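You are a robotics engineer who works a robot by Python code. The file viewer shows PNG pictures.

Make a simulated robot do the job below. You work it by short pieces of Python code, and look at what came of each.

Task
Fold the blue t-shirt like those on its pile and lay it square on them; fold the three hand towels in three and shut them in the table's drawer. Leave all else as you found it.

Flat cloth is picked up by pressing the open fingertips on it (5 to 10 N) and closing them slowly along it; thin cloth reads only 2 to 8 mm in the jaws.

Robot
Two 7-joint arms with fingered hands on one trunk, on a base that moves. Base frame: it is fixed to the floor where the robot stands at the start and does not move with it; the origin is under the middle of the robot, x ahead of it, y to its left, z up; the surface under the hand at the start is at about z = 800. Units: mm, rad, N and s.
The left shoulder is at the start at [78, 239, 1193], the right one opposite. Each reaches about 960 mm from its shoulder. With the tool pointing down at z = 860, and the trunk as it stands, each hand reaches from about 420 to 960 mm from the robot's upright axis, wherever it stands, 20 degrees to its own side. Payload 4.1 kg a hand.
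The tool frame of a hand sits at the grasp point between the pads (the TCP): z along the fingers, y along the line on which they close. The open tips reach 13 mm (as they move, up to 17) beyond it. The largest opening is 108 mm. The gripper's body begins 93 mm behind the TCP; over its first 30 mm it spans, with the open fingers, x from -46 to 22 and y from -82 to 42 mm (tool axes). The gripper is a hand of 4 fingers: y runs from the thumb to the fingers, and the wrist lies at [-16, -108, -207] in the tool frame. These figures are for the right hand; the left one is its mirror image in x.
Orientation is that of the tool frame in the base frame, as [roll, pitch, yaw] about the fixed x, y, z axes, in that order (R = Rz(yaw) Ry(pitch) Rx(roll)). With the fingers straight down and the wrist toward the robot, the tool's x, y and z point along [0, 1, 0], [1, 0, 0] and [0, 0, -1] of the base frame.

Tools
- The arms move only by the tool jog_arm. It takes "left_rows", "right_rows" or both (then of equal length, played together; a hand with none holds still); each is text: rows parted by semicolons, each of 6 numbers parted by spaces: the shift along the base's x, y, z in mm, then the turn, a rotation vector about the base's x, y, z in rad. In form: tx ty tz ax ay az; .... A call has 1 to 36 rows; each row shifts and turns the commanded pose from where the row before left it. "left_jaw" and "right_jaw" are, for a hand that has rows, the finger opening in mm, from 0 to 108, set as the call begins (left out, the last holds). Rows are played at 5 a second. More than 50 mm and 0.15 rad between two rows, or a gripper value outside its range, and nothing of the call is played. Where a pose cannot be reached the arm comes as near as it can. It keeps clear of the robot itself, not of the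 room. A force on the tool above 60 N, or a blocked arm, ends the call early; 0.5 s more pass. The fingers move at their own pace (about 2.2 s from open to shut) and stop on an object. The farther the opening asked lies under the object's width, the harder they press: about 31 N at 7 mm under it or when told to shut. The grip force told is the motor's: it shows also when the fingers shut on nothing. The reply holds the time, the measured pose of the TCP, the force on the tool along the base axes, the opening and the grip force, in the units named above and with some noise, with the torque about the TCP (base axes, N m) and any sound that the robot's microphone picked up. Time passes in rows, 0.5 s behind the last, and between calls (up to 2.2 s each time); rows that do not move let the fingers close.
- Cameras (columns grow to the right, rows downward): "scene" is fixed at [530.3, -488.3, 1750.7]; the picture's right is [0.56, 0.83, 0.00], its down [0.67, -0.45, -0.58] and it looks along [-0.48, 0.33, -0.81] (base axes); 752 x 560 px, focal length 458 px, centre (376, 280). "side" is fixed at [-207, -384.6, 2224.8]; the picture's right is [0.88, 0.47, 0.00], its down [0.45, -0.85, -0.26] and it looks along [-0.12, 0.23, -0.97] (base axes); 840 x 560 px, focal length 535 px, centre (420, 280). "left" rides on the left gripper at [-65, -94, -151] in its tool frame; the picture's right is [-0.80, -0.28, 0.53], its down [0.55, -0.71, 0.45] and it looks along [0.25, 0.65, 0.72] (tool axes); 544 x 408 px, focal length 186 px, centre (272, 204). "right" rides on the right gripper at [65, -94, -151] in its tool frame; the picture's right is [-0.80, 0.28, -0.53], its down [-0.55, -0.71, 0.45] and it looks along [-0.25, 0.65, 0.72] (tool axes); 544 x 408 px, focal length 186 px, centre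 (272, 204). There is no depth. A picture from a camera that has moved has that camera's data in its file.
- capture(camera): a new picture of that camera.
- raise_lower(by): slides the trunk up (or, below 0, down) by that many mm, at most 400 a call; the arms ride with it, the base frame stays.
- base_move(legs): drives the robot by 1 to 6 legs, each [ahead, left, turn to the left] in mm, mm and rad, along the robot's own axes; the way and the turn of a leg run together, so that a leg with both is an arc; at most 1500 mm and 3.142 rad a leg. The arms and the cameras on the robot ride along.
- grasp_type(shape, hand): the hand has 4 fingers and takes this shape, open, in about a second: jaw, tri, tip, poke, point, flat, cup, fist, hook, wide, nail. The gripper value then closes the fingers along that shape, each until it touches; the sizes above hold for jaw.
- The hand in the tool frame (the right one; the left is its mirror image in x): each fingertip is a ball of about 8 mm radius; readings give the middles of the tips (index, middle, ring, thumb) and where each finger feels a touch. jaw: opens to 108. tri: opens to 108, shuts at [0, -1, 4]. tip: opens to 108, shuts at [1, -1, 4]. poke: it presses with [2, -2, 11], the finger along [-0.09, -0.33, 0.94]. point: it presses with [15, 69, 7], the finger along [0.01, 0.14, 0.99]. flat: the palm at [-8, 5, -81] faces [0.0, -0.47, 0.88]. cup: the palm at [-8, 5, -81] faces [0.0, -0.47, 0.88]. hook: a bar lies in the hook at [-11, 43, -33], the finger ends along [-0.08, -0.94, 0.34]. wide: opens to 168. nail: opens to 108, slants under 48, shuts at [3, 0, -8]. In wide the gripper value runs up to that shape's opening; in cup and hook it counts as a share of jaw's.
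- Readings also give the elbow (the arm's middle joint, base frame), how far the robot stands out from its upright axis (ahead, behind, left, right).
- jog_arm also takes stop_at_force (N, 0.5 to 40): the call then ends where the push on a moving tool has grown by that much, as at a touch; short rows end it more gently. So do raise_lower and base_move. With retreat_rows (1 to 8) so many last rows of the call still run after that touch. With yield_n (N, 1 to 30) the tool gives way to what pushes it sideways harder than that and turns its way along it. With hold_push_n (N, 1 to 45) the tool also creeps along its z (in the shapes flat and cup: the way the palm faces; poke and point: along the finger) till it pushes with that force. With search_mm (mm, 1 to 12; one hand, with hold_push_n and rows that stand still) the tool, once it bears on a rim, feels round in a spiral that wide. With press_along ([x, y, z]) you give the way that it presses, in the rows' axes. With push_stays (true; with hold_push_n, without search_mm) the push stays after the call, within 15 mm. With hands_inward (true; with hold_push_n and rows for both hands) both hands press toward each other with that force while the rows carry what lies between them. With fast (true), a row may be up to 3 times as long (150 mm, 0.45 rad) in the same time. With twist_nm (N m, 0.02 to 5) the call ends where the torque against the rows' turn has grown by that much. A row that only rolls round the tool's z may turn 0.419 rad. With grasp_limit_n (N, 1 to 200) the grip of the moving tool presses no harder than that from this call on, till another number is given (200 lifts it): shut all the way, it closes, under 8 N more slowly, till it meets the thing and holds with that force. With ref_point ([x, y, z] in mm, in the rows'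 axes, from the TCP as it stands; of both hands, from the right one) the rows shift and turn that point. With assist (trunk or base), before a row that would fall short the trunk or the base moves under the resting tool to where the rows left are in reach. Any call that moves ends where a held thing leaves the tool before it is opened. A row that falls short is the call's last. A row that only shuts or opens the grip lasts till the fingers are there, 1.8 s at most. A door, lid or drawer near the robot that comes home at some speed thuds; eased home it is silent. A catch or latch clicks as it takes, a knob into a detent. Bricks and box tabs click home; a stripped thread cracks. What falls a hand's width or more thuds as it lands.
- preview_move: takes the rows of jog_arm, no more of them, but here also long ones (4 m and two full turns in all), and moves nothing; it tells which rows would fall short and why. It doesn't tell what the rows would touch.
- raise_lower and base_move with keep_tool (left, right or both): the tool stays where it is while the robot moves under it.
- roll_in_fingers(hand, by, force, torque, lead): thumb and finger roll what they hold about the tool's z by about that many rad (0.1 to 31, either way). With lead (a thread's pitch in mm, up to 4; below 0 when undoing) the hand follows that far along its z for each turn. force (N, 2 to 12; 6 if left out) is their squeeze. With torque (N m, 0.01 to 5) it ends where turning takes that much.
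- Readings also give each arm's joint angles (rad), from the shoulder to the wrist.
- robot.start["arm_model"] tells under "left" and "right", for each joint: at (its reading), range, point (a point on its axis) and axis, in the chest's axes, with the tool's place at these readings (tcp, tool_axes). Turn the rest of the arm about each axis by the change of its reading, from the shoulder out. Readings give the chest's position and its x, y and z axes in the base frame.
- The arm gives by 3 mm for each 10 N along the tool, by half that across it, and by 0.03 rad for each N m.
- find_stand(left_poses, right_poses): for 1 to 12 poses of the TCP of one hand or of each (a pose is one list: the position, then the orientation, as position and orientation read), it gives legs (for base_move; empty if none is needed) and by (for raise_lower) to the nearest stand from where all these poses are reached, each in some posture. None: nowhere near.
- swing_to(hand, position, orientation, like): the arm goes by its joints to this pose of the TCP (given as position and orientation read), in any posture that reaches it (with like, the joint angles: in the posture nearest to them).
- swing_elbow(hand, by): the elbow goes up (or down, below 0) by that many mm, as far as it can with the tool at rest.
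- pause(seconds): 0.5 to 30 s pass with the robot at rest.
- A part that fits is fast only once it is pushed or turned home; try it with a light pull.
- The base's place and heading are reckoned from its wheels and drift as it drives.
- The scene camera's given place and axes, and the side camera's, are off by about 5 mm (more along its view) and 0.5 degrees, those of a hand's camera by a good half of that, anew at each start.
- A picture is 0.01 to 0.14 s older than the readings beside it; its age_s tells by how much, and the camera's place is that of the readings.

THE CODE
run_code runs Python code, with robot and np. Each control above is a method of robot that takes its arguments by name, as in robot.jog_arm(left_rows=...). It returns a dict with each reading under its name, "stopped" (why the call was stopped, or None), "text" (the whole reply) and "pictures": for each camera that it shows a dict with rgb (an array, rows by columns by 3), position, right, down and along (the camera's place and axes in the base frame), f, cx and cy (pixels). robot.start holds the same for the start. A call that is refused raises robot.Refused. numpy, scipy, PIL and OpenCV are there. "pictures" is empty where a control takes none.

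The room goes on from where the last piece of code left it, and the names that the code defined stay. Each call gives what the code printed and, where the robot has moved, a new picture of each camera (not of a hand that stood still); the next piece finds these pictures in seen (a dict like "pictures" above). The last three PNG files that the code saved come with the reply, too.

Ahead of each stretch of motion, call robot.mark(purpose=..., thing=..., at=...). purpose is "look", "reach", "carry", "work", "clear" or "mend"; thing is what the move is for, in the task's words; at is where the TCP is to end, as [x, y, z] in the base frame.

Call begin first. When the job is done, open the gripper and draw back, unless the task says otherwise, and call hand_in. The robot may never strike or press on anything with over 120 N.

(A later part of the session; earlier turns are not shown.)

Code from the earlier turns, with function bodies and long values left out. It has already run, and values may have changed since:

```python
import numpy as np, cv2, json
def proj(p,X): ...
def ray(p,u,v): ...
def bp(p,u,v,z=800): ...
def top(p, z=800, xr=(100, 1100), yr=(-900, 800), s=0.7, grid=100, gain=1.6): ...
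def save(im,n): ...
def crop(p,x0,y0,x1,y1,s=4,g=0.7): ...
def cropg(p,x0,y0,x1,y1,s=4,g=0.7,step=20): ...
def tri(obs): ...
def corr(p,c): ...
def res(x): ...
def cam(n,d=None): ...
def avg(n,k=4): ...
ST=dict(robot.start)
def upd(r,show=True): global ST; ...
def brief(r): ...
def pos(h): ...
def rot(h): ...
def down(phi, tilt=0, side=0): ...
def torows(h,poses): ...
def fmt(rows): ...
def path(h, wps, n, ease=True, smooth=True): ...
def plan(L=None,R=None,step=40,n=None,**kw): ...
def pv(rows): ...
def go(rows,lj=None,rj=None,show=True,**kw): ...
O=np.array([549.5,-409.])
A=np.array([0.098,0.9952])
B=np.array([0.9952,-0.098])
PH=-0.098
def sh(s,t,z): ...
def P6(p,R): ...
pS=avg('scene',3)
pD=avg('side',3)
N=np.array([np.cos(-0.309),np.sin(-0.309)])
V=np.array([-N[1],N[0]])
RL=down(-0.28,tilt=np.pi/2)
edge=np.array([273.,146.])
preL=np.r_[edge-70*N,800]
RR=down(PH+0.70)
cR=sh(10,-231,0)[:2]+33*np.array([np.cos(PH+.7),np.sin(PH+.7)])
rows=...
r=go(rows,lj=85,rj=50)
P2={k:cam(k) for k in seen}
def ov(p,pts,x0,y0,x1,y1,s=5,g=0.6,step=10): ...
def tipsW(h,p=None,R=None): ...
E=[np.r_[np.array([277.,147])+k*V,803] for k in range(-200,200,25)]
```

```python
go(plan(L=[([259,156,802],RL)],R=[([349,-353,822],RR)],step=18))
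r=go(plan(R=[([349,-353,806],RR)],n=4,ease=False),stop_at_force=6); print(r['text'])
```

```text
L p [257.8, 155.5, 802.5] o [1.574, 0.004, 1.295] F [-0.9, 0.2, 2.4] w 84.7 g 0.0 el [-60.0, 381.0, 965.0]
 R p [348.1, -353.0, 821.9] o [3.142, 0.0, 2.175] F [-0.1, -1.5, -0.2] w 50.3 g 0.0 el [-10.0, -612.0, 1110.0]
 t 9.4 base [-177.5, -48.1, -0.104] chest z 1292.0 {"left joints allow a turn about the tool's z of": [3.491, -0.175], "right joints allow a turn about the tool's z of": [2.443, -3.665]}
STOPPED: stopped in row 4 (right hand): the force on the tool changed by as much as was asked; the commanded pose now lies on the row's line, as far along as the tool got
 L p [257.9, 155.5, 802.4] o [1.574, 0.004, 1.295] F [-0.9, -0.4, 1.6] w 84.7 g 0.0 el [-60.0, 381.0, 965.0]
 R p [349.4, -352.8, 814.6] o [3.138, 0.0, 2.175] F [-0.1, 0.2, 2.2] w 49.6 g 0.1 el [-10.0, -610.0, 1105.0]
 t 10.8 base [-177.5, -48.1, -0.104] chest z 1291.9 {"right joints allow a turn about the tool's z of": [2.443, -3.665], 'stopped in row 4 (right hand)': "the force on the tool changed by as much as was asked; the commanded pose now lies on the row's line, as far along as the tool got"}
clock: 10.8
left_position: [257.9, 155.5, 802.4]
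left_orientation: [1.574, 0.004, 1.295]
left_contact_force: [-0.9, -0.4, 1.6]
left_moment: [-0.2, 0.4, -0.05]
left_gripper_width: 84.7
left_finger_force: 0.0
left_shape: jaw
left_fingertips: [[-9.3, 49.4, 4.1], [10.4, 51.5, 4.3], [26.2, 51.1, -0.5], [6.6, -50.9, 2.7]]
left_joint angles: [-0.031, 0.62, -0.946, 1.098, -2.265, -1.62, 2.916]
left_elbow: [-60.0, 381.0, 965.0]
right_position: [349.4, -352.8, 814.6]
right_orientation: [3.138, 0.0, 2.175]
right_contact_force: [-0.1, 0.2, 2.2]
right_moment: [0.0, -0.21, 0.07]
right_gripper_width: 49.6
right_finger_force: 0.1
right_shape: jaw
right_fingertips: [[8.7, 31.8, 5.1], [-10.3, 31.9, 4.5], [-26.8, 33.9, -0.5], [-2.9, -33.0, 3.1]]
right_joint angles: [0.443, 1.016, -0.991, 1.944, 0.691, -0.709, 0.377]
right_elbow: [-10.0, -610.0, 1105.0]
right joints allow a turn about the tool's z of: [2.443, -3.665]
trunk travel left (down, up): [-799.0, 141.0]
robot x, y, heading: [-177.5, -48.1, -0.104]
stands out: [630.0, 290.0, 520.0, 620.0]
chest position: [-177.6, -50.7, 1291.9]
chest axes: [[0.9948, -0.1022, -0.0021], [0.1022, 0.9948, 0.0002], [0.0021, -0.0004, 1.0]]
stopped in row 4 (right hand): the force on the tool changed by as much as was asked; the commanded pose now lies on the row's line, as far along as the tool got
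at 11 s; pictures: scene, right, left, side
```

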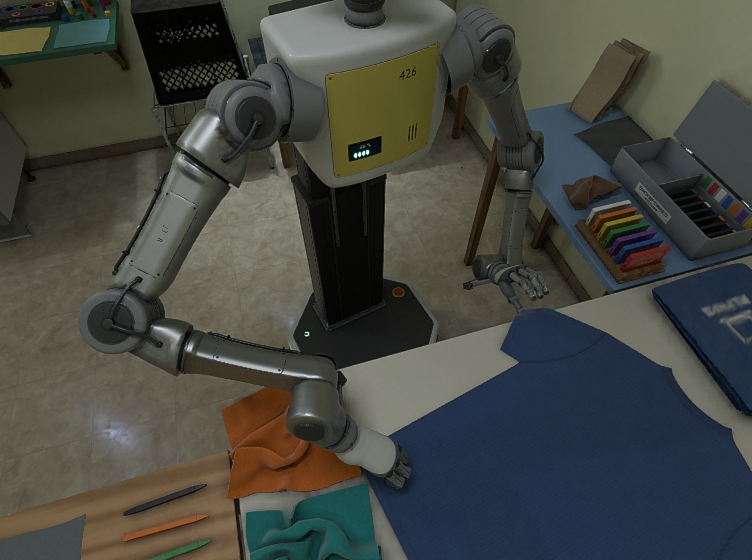

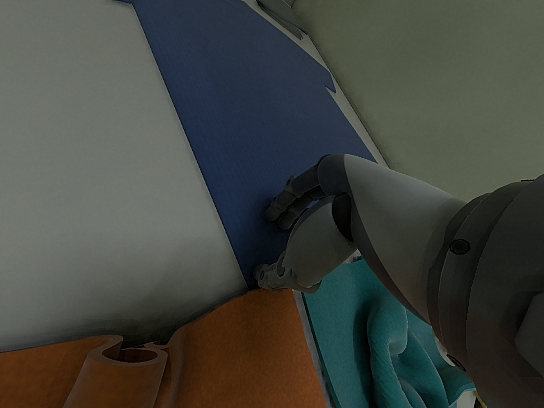

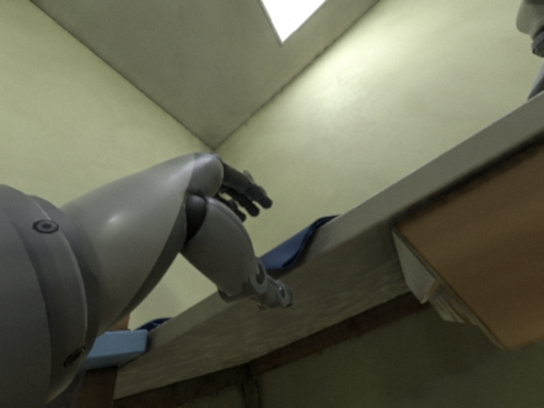

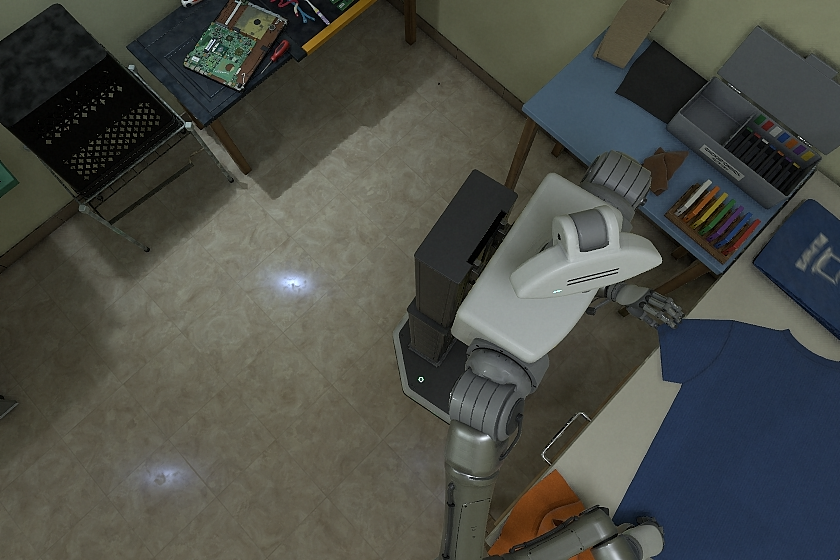

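```python
def brief(r):
    if r.get('stopped'): print('STOPPED:',r['stopped'][:150])
    for h in('left','right'):
        if h+'_position' in r:
            print(f" {h[0].upper()} p",r[h+'_position'],'o',r[h+'_orientation'],'F',r[h+'_contact_force'],'w',r[h+'_gripper_width'],'g',r[h+'_finger_force'],'el',r.get(h+'_elbow'))
    known={'stopped','text','clock','pictures','chest position','chest axes','stands out','robot x, y, heading','trunk travel left (down, up)'}
    ex={k:v for k,v in r.items() if k not in known and 'joints allow' not in k and not k.startswith('stopped') and not any(k==h+s for h in('left','right') for s in('_position','_orientation','_contact_force','_moment','_gripper_width','_finger_force','_shape','_fingertips','_joint angles','_elbow'))}
    print(' t',r.get('clock'),'base',r.get('robot x, y, heading'),'chest z',r.get('chest position',[0,0,0])[2],ex if ex else '')
robot.mark(purpose='reach',thing='blue t-shirt, near sleeve tip and hem corner',at=[369,-339,814])
Z=np.zeros(6)
wt=(down(PH+.7,tilt=0.025)*RR.inv()).as_rotvec()
r=go({'left':[Z]*2,'right':[np.r_[0,0,-1.2,wt],Z]},lj=0); print(r['right_fingertips'],r['left_fingertips'])
d=np.array([np.cos(PH+.7),np.sin(PH+.7),0])
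r=go({'right':[np.r_[d*4.8,0,0,0]]*5+[Z]*2},rj=0,hold_push_n=7); print(r['right_fingertips'],r['left_fingertips'])
```

```text
L p [257.8, 155.8, 802.4] o [1.573, 0.005, 1.295] F [-0.5, 0.3, 1.7] w 66.6 g 0.0 el [-60.0, 381.0, 965.0]
 R p [349.0, -353.3, 814.1] o [3.122, 0.002, 2.164] F [-0.4, 0.1, 4.3] w 51.0 g 0.1 el [-15.0, -610.0, 1102.0]
 t 11.7 base [-177.5, -48.1, -0.104] chest z 1292.0 
[[8.9, 32.7, 4.3], [-9.7, 33.0, 4.8], [-26.8, 33.9, -0.5], [-2.9, -33.0, 3.1]] [[-8.7, 42.1, 4.0], [10.3, 41.2, 4.0], [27.1, 41.1, 0.0], [4.2, -39.6, 2.6]]
 L p [257.6, 155.9, 802.6] o [1.573, 0.005, 1.297] F [-0.7, 0.2, 2.0] w 8.5 g 0.1 el [-60.0, 381.0, 965.0]
 R p [368.7, -339.7, 815.2] o [3.121, 0.002, 2.164] F [-1.3, -0.9, 8.4] w 0.0 g 0.0 el [3.0, -598.0, 1096.0]
 t 13.6 base [-177.5, -48.1, -0.104] chest z 1292.0 {'left_mean force': [-0.85, 0.37, 1.89], 'right_mean force': [-1.68, -1.17, 6.68]}
[[9.7, 3.7, 5.0], [-9.7, 7.3, 5.3], [-26.8, 6.3, 1.2], [0.2, -13.1, 4.4]] [[-8.6, 10.6, 4.2], [10.1, 10.8, 4.2], [26.8, 10.3, 0.1], [-0.3, -14.7, 3.4]]
at 14 s; pictures: scene, right, left, side
```

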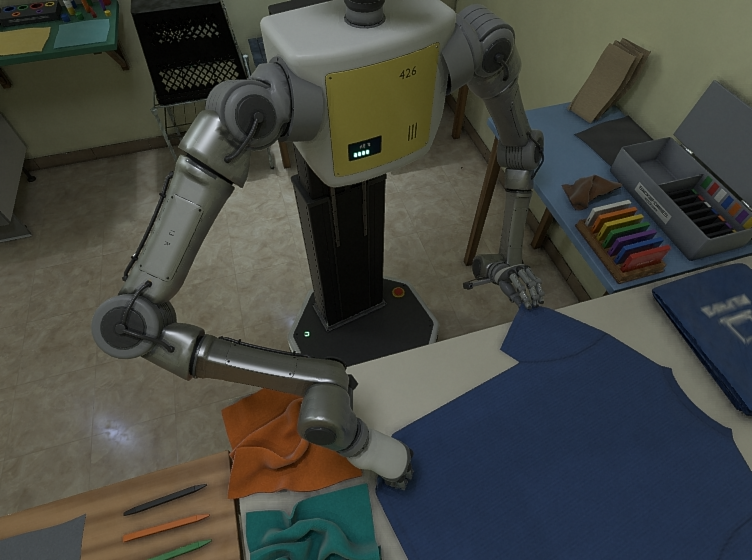

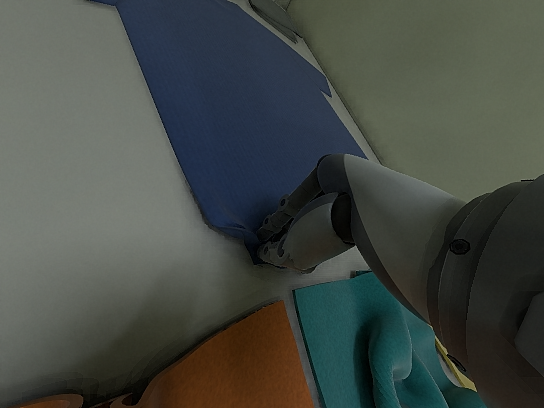

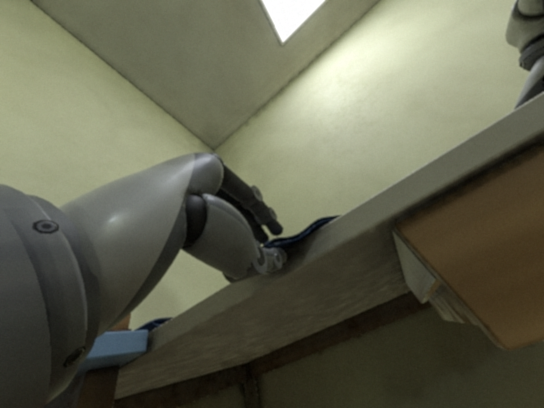

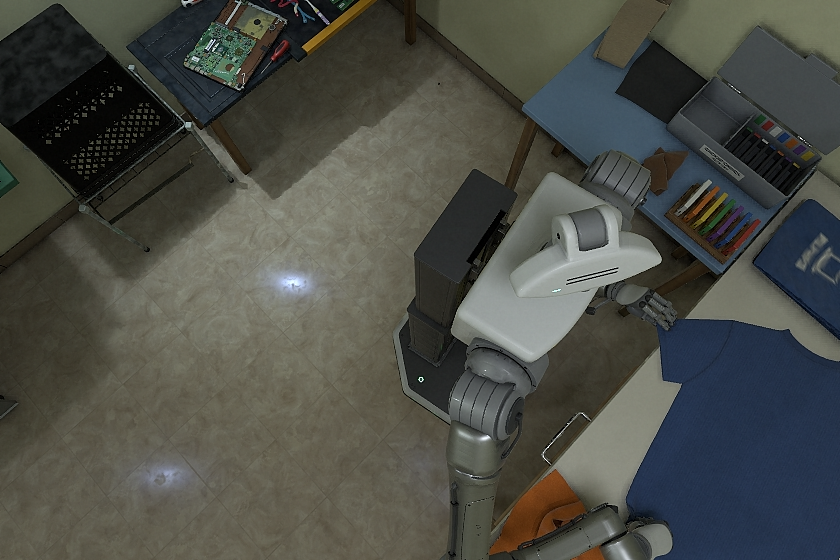

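```python
r=upd(robot.capture(camera='right')); print(r['text'])
pr=r['pictures']['right']; pl=robot.capture(camera='left')['pictures']['left']
save(cropg(pr,170,170,330,310,6,0.55),'a.png'); save(cropg(pl,210,180,370,300,6,0.6),'b.png')
```

```text
t None base None chest z 0 {'taken': ''}
taken
at 15 s; pictures: a.png, b.png
```

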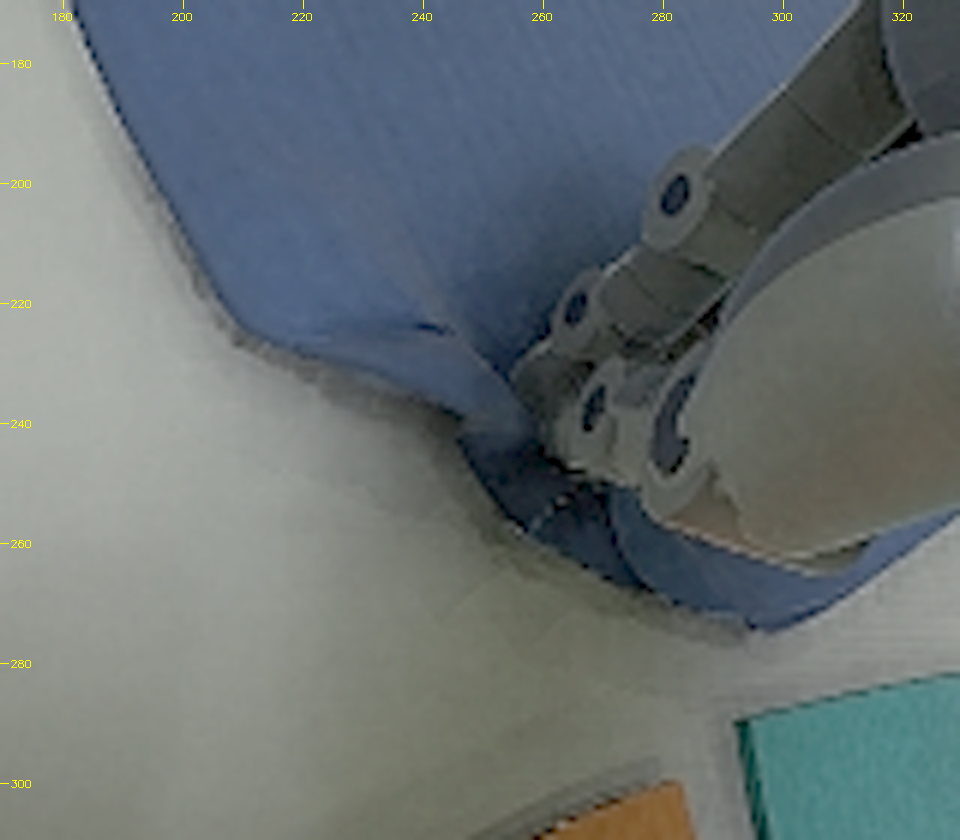

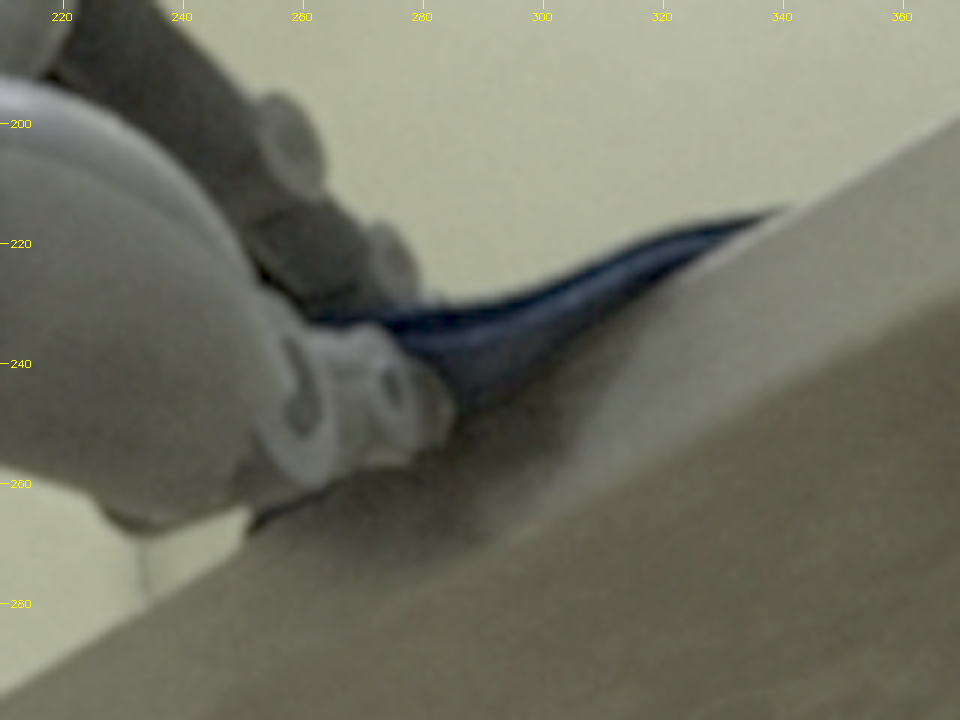

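```python
def st_(p): d=np.array(p[:2])-O; return d@A,d@B
sL,tL=st_(pos('left')); sR,tR=st_(pos('right')); print(sL,tL,sR,tR)
TF=-137
def arcs(us):
    Lp=[];Rp=[]
    for u in us:
        th=np.pi*u; rl=TF-tL; rr=TF-tR
        Lp.append((sh(sL,TF-(rl+2*u)*np.cos(th),803+0.84*rl*np.sin(th)+22*u), down(-0.28+0.18*u,tilt=np.pi/2*(1-u)**1.6)))
        Rp.append((sh(sR,TF-(rr+4*u)*np.cos(th),815+0.85*rr*np.sin(th)+10*u), down(PH+0.7-1.25*u,tilt=0.02)))
    return {'left':torows('left',Lp),'right':torows('right',Rp)}
us=np.r_[0.02,np.linspace(0.055,1,21)]
pv(arcs(us))
robot.mark(purpose='work',thing='blue t-shirt, fold near side in',at=sh(sL,73,825).tolist())
r=go(arcs(us[:9])); print(r['left_joint angles'])
```

```text
533.58228 -345.85908 51.248960000000004 -186.72356000000002
22 rows; every row is in reach
left fingertips at the last pose, as now bent (base frame): [[677.0, 105.0, 821.0], [679.0, 124.0, 820.0], [680.0, 142.0, 825.0], [669.0, 115.0, 821.0]]
right fingertips at the last pose, as now bent (base frame): [[481.0, -343.0, 817.0], [471.0, -358.0, 817.0], [456.0, -372.0, 821.0], [472.0, -347.0, 820.0]]
 L p [392.3, 142.3, 975.7] o [2.421, 0.003, 1.361] F [-1.6, 0.2, 0.1] w 0.0 g 30.8 el [1.0, 485.0, 1075.0]
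 R p [400.5, -342.1, 855.4] o [3.115, 0.0, 1.696] F [-1.0, 1.0, -0.9] w 0.0 g 30.4 el [6.0, -564.0, 1053.0]
 t 18.0 base [-177.5, -48.1, -0.104] chest z 1292.5 
[0.106, 1.016, -0.84, 2.178, -0.738, -0.866, 1.62]
at 18 s; pictures: scene, right, left, side
```

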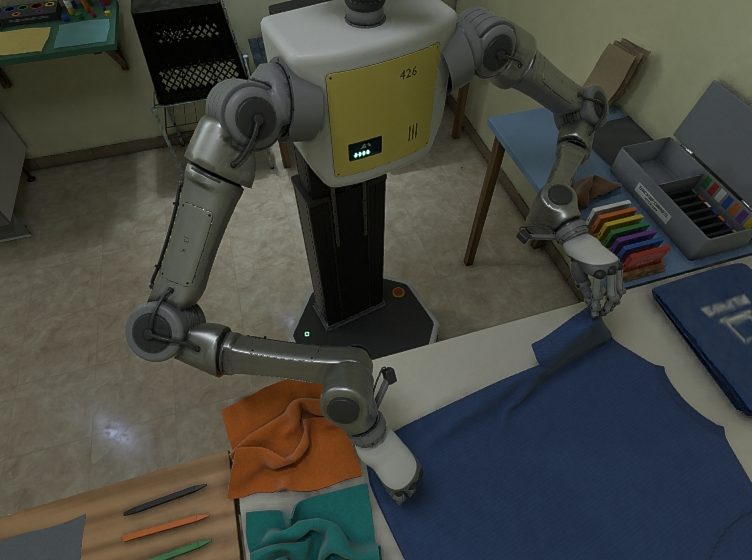

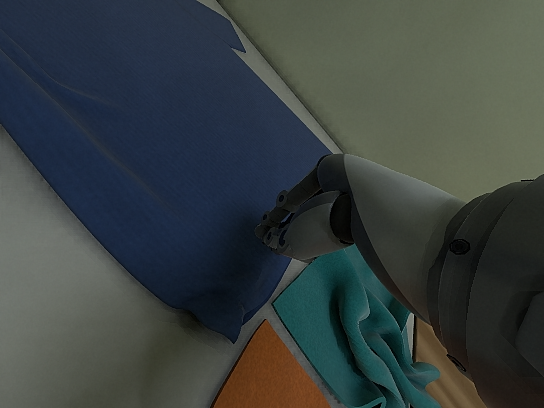

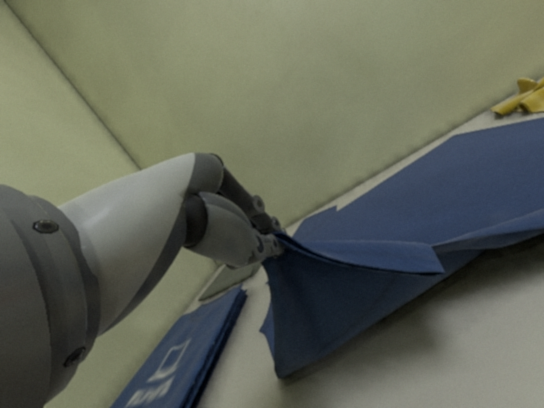

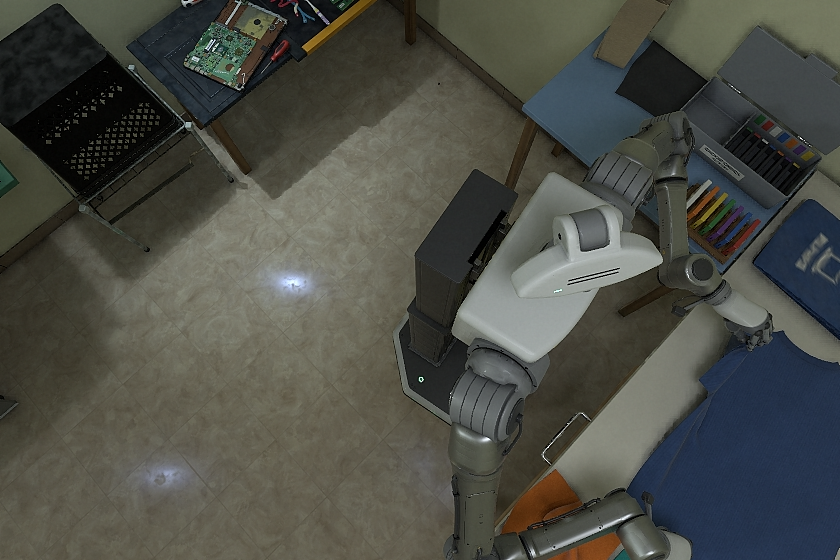

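```python
P3={k:cam(k) for k in seen}; TZ=802
save(cropg(P3['right'],120,200,330,380,5,0.55),'a.png')
save(top(P3['right'],z=TZ,xr=(250,650),yr=(-450,-50),s=2.2,grid=50,gain=2),'b.png')
save(top(P3['side'],z=TZ,xr=(200,800),yr=(-450,400),s=1.3,grid=50),'c.png')
```

```text
at 18 s; pictures: a.png, b.png, c.png
```

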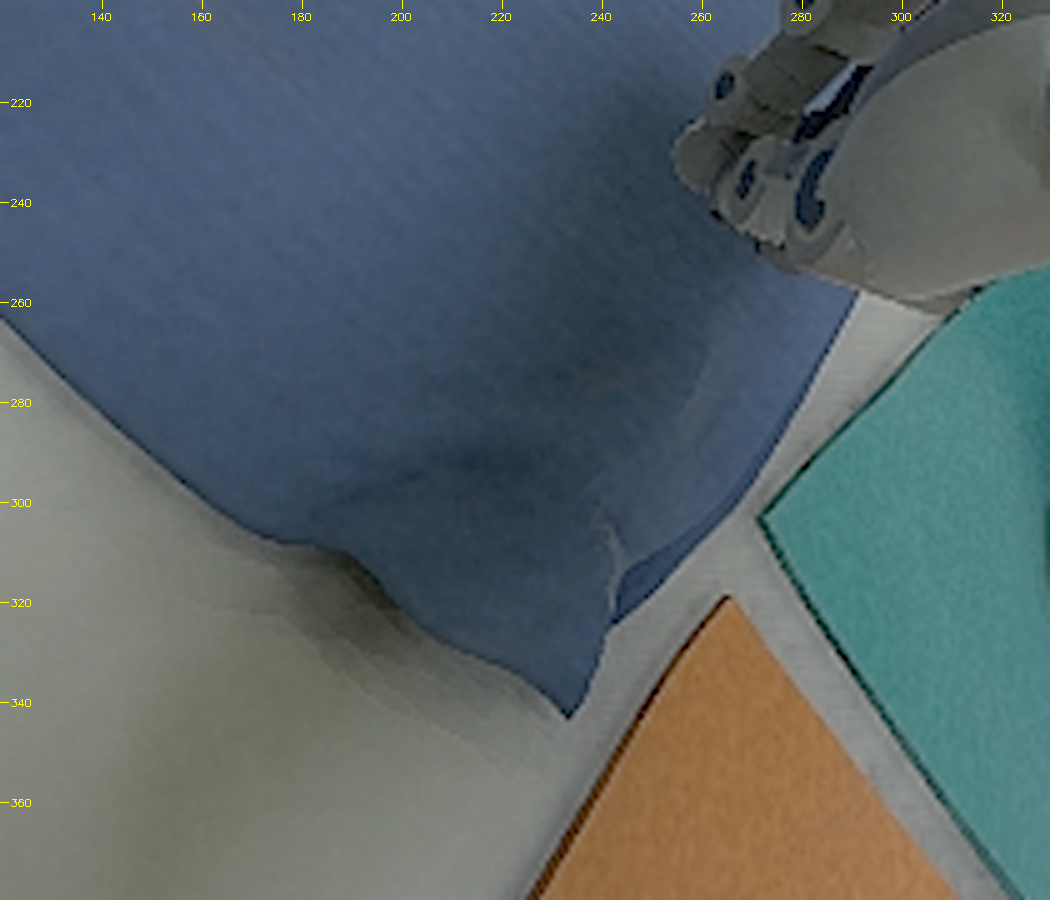

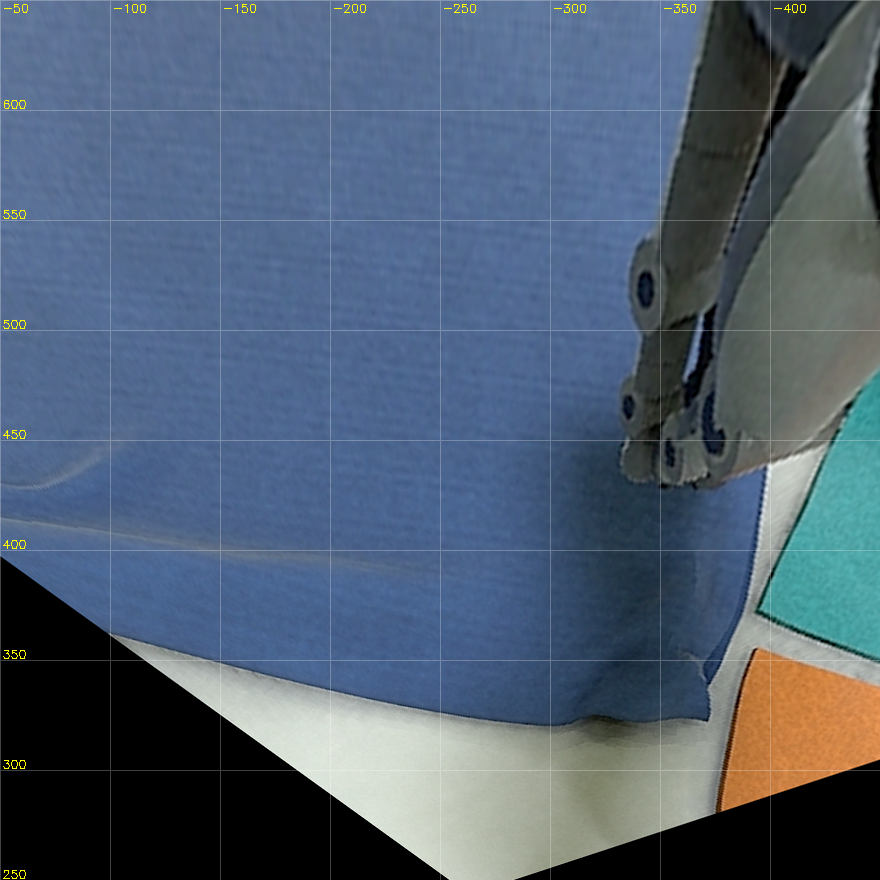

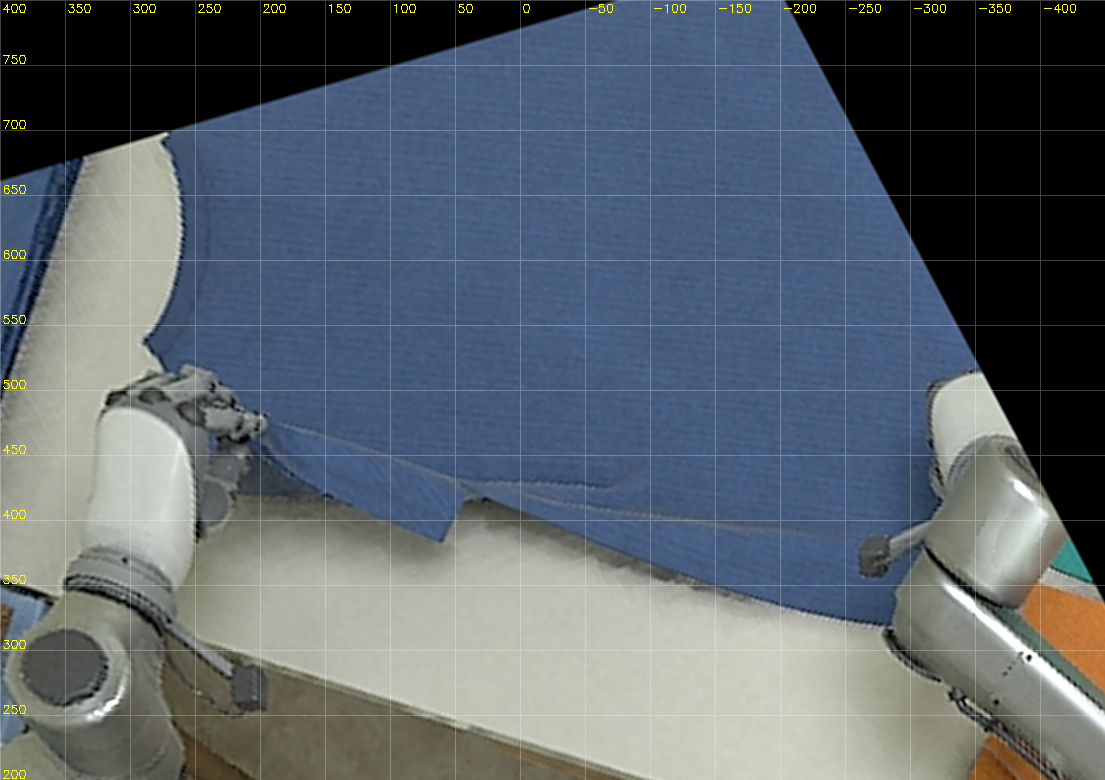

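```python
robot.mark(purpose='mend',thing='blue t-shirt, hem corner that slipped',at=[360,-325,835])
RS=down(PH,tilt=0.80)
def tcp_for(h,R,tip_local,world): return np.array(world,float)-R.apply(tip_local)
pre=tcp_for('right',RS,[-3,-33,3],[292,-318,812]); print(pre)
rows=plan(R=[([350,-328,862],down(0,tilt=0.45)),(pre,RS)],step=35); pv(rows)
r=go(rows,rj=50)
P4={k:cam(k) for k in('scene','side','right')} if False else None
pr=avg('right',2); save(cropg(pr,120,140,380,380,4,0.55),'a.png')
```

```text
[ 313.03279274 -317.05337389  837.76287113]
8 rows; every row is in reach
right fingertips at the last pose, as now bent (base frame): [[322.0, -305.0, 838.0], [311.0, -327.0, 835.0], [314.0, -345.0, 840.0], [316.0, -315.0, 839.0]]
 L p [392.7, 143.1, 975.7] o [2.421, 0.004, 1.361] F [-0.8, -0.2, 0.4] w 0.0 g 31.2 el [2.0, 485.0, 1075.0]
 R p [312.8, -316.4, 837.4] o [2.342, 0.0, 1.471] F [-1.1, 1.2, -1.3] w 49.0 g 0.0 el [-238.0, -371.0, 929.0]
 t 20.4 base [-177.5, -48.1, -0.104] chest z 1291.7
at 20 s; pictures: scene, right, side, a.png
```

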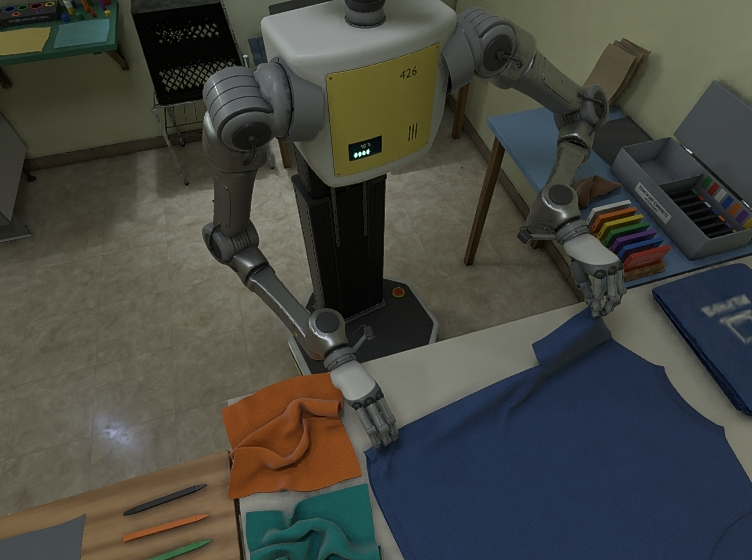

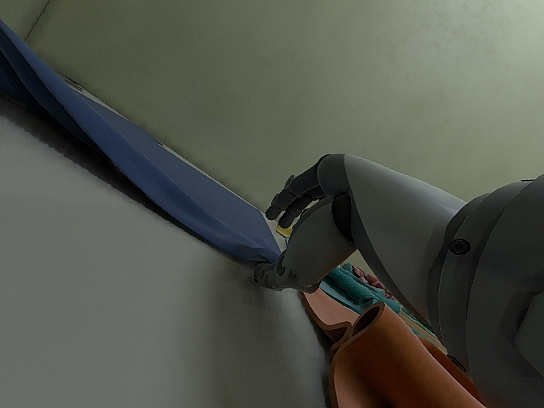

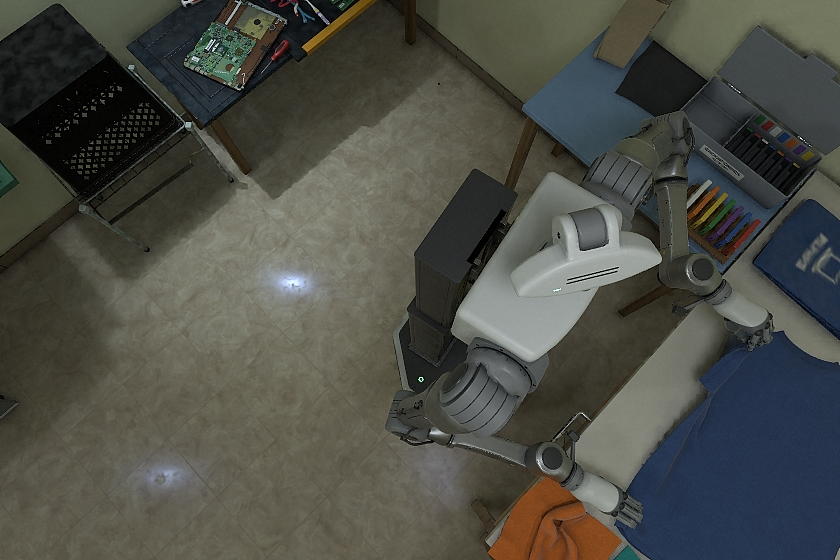

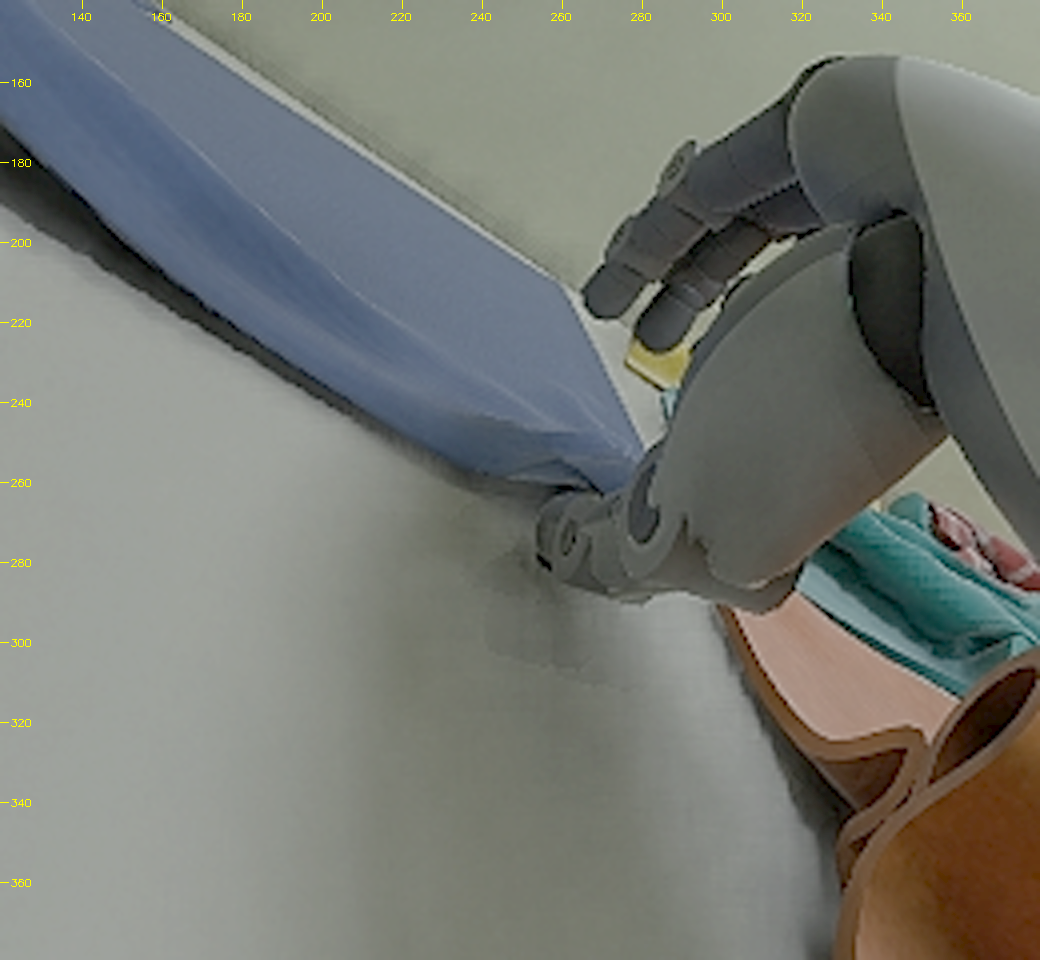

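```python
pD=avg('side',2); pS=avg('scene',2)
save(top(pD,z=806,xr=(250,500),yr=(-420,80),s=2.2,grid=50),'a.png')
save(top(pS,z=806,xr=(250,500),yr=(-420,80),s=2.2,grid=50),'b.png')
ys=[-400,-372,-325,-300,-250,-200,-150,-100,-50,30]; xs=[322,322,322,320,326,336,349,364,384,415]
for u,v in [(260,261),(250,260),(240,259),(220,250),(200,238),(160,210),(120,170),(80,130),(50,100)]:
    o,d=ray(pr,u,v); ks=np.linspace(50,600,2000); X=o+ks[:,None]*d
    i=np.argmin(abs(X[:,0]-np.interp(X[:,1],ys,xs))); print(u,v,X[i].round())
```

```text
260 261 [ 322. -324.  811.]
250 260 [ 321. -314.  807.]
240 259 [ 320. -303.  804.]
220 250 [ 322. -281.  802.]
200 238 [ 325. -259.  802.]
160 210 [ 333. -216.  805.]
120 170 [ 344. -170.  816.]
80 130 [ 356. -126.  826.]
50 100 [366. -94. 833.]
at 21 s; pictures: a.png, b.png
```

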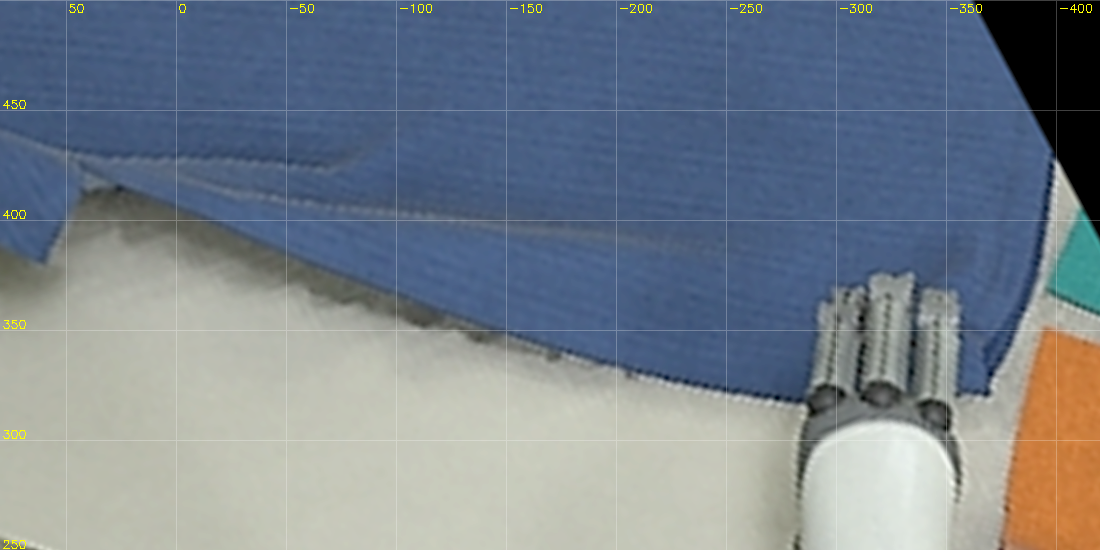

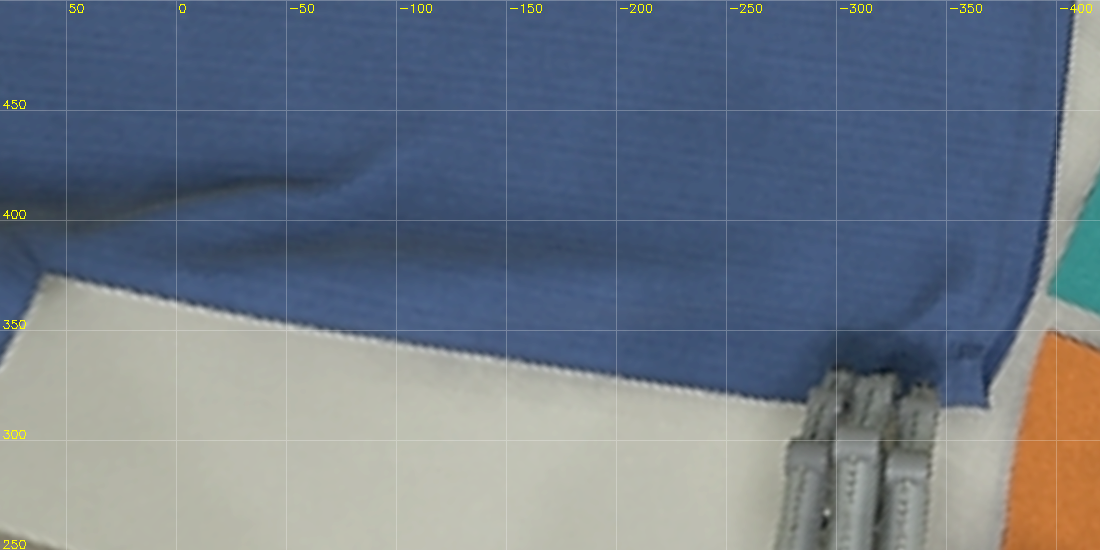

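```python
th=lambda x,y,z=811.5: (tcp_for('right',RS,[-3,-33,3],[x,y,z]),RS)
go(plan(R=[th(312,-200),th(332,-105),th(360,-88),th(381,-100)],step=32))
pr=avg('right',1); a=cropg(pr,140,140,380,340,4,0.55)
r=go(plan(R=[th(374,-150),th(364,-200),th(357,-255)],step=24))
pr=avg('right',1); save(np.vstack([a,cropg(pr,140,140,380,340,4,0.55)]),'a.png')
```

```text
L p [392.7, 143.1, 975.7] o [2.421, 0.004, 1.361] F [-1.5, 0.9, -0.1] w 0.0 g 31.2 el [1.0, 485.0, 1075.0]
 R p [402.4, -99.6, 837.8] o [2.342, 0.0, 1.471] F [-2.1, 2.9, -1.8] w 49.0 g 0.1 el [-77.0, -309.0, 913.0]
 t 23.5 base [-177.5, -48.1, -0.104] chest z 1292.1 
 L p [392.7, 143.2, 975.6] o [2.421, 0.004, 1.361] F [-2.1, 0.0, 1.6] w 0.0 g 31.1 el [1.0, 485.0, 1075.0]
 R p [377.8, -254.8, 837.5] o [2.342, -0.001, 1.473] F [-3.7, 1.4, -1.0] w 49.0 g 0.1 el [-123.0, -434.0, 935.0]
 t 26.4 base [-177.5, -48.1, -0.104] chest z 1292.6
at 26 s; pictures: scene, right, side, a.png
```

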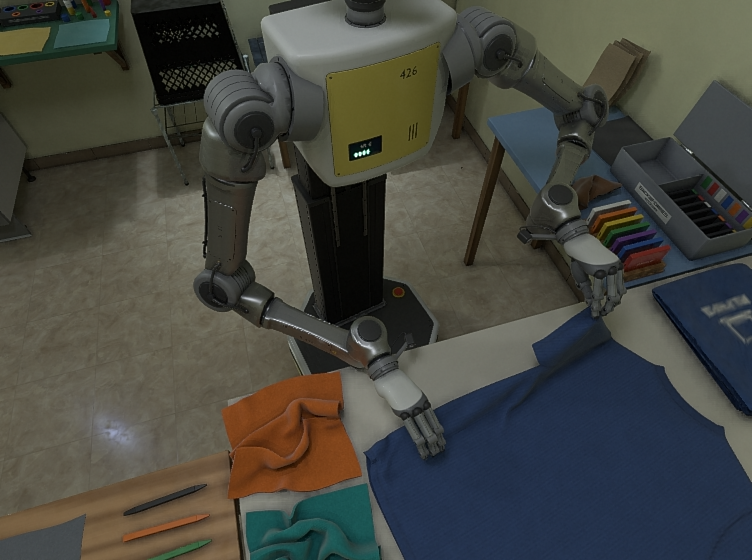

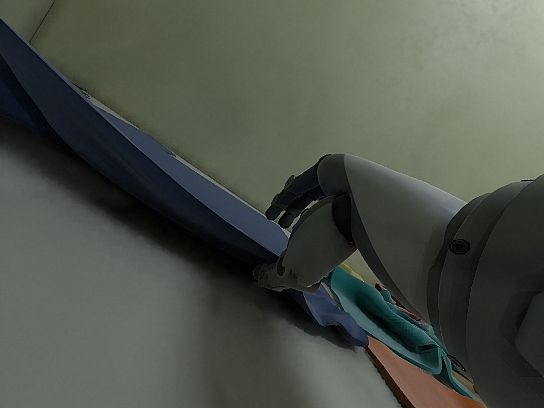

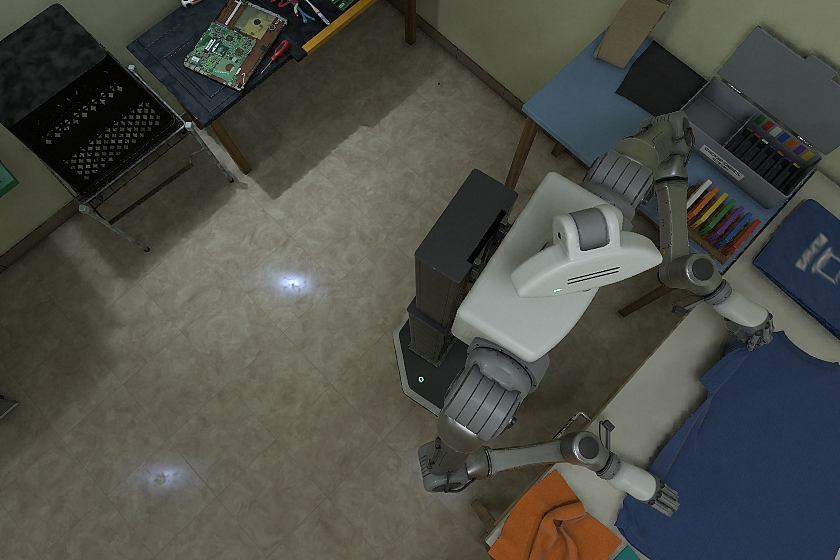

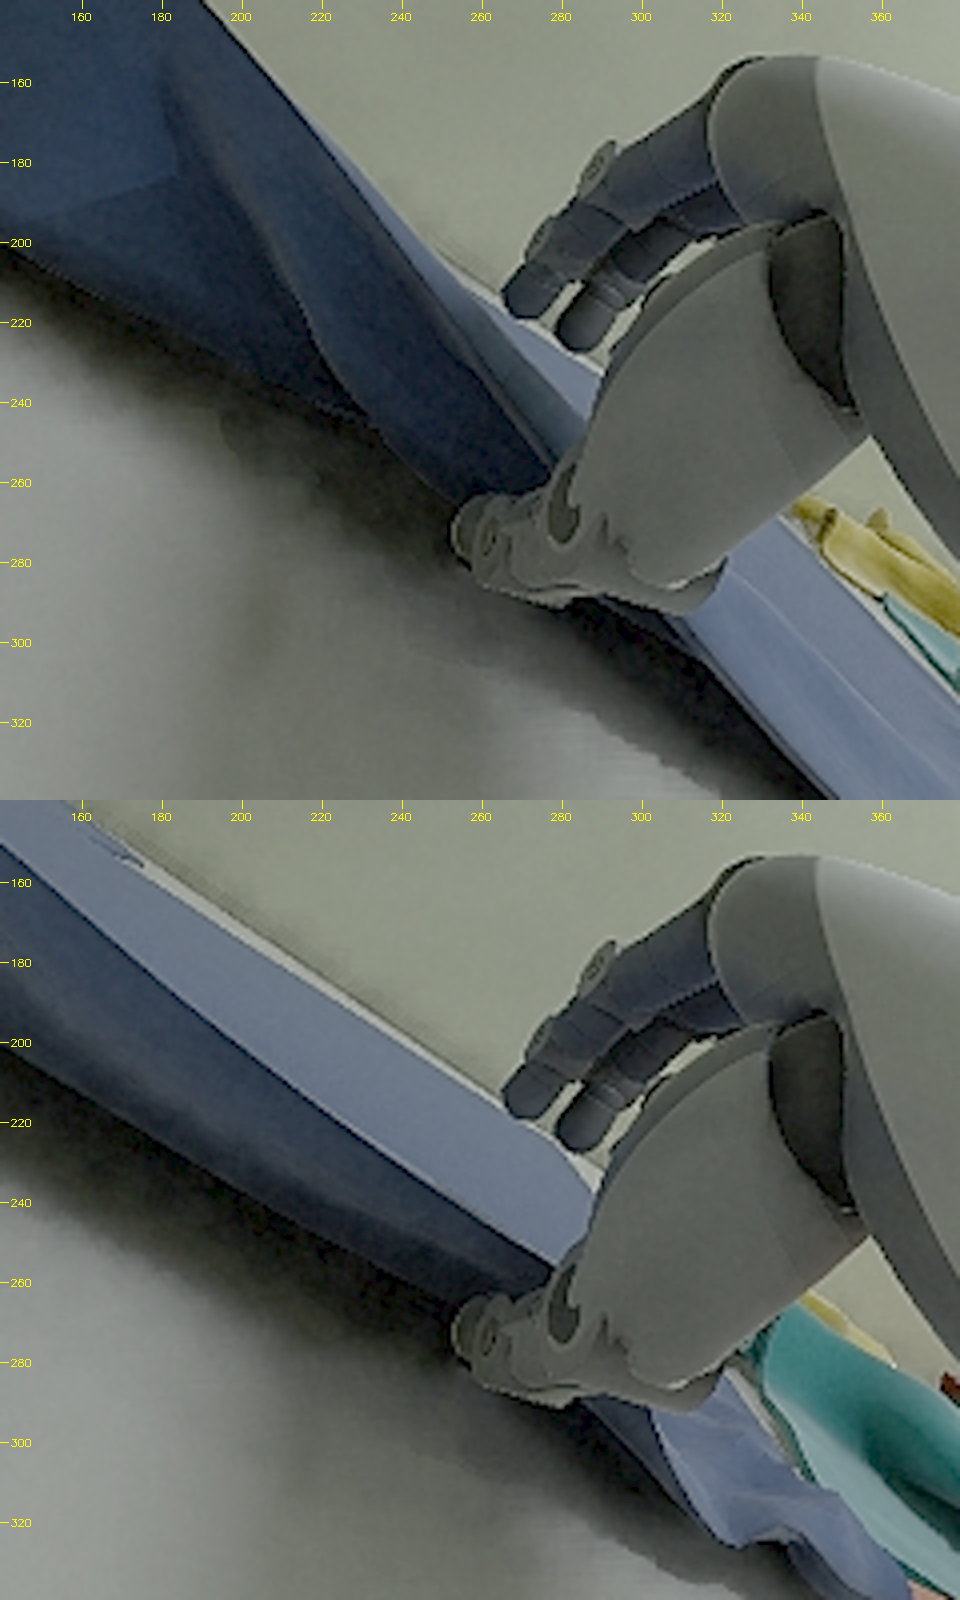

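```python
go(plan(R=[th(353,-300),th(352,-343)],step=24))
pr=avg('right',1); a=cropg(pr,160,160,400,360,4,0.55)
r=go({'right':[np.r_[-2,0,0,0,0,0]]*3+[Z]*3},rj=0)
pr=avg('right',1); save(np.vstack([a,cropg(pr,160,160,400,360,4,0.55)]),'a.png')
```

```text
L p [392.7, 142.6, 975.7] o [2.421, 0.003, 1.361] F [-0.8, -0.2, 0.8] w 0.0 g 30.9 el [1.0, 485.0, 1075.0]
 R p [372.9, -342.7, 836.8] o [2.342, -0.002, 1.472] F [-1.1, 2.3, -0.2] w 49.0 g 0.0 el [-141.0, -493.0, 963.0]
 t 27.9 base [-177.5, -48.1, -0.104] chest z 1292.0 
 L p [392.7, 142.8, 975.8] o [2.421, 0.003, 1.361] F [-0.6, 0.2, 1.0] w 0.0 g 31.0 el [1.0, 485.0, 1075.0]
 R p [367.3, -342.3, 836.8] o [2.342, -0.001, 1.473] F [-1.5, 2.0, -0.5] w 10.5 g 0.1 el [-146.0, -493.0, 963.0]
 t 29.6 base [-177.5, -48.1, -0.104] chest z 1292.1 {'left_mean force': [-0.57, 0.32, 0.83], 'right_mean force': [-1.61, 1.97, -0.35]}
at 30 s; pictures: scene, right, side, a.png
```

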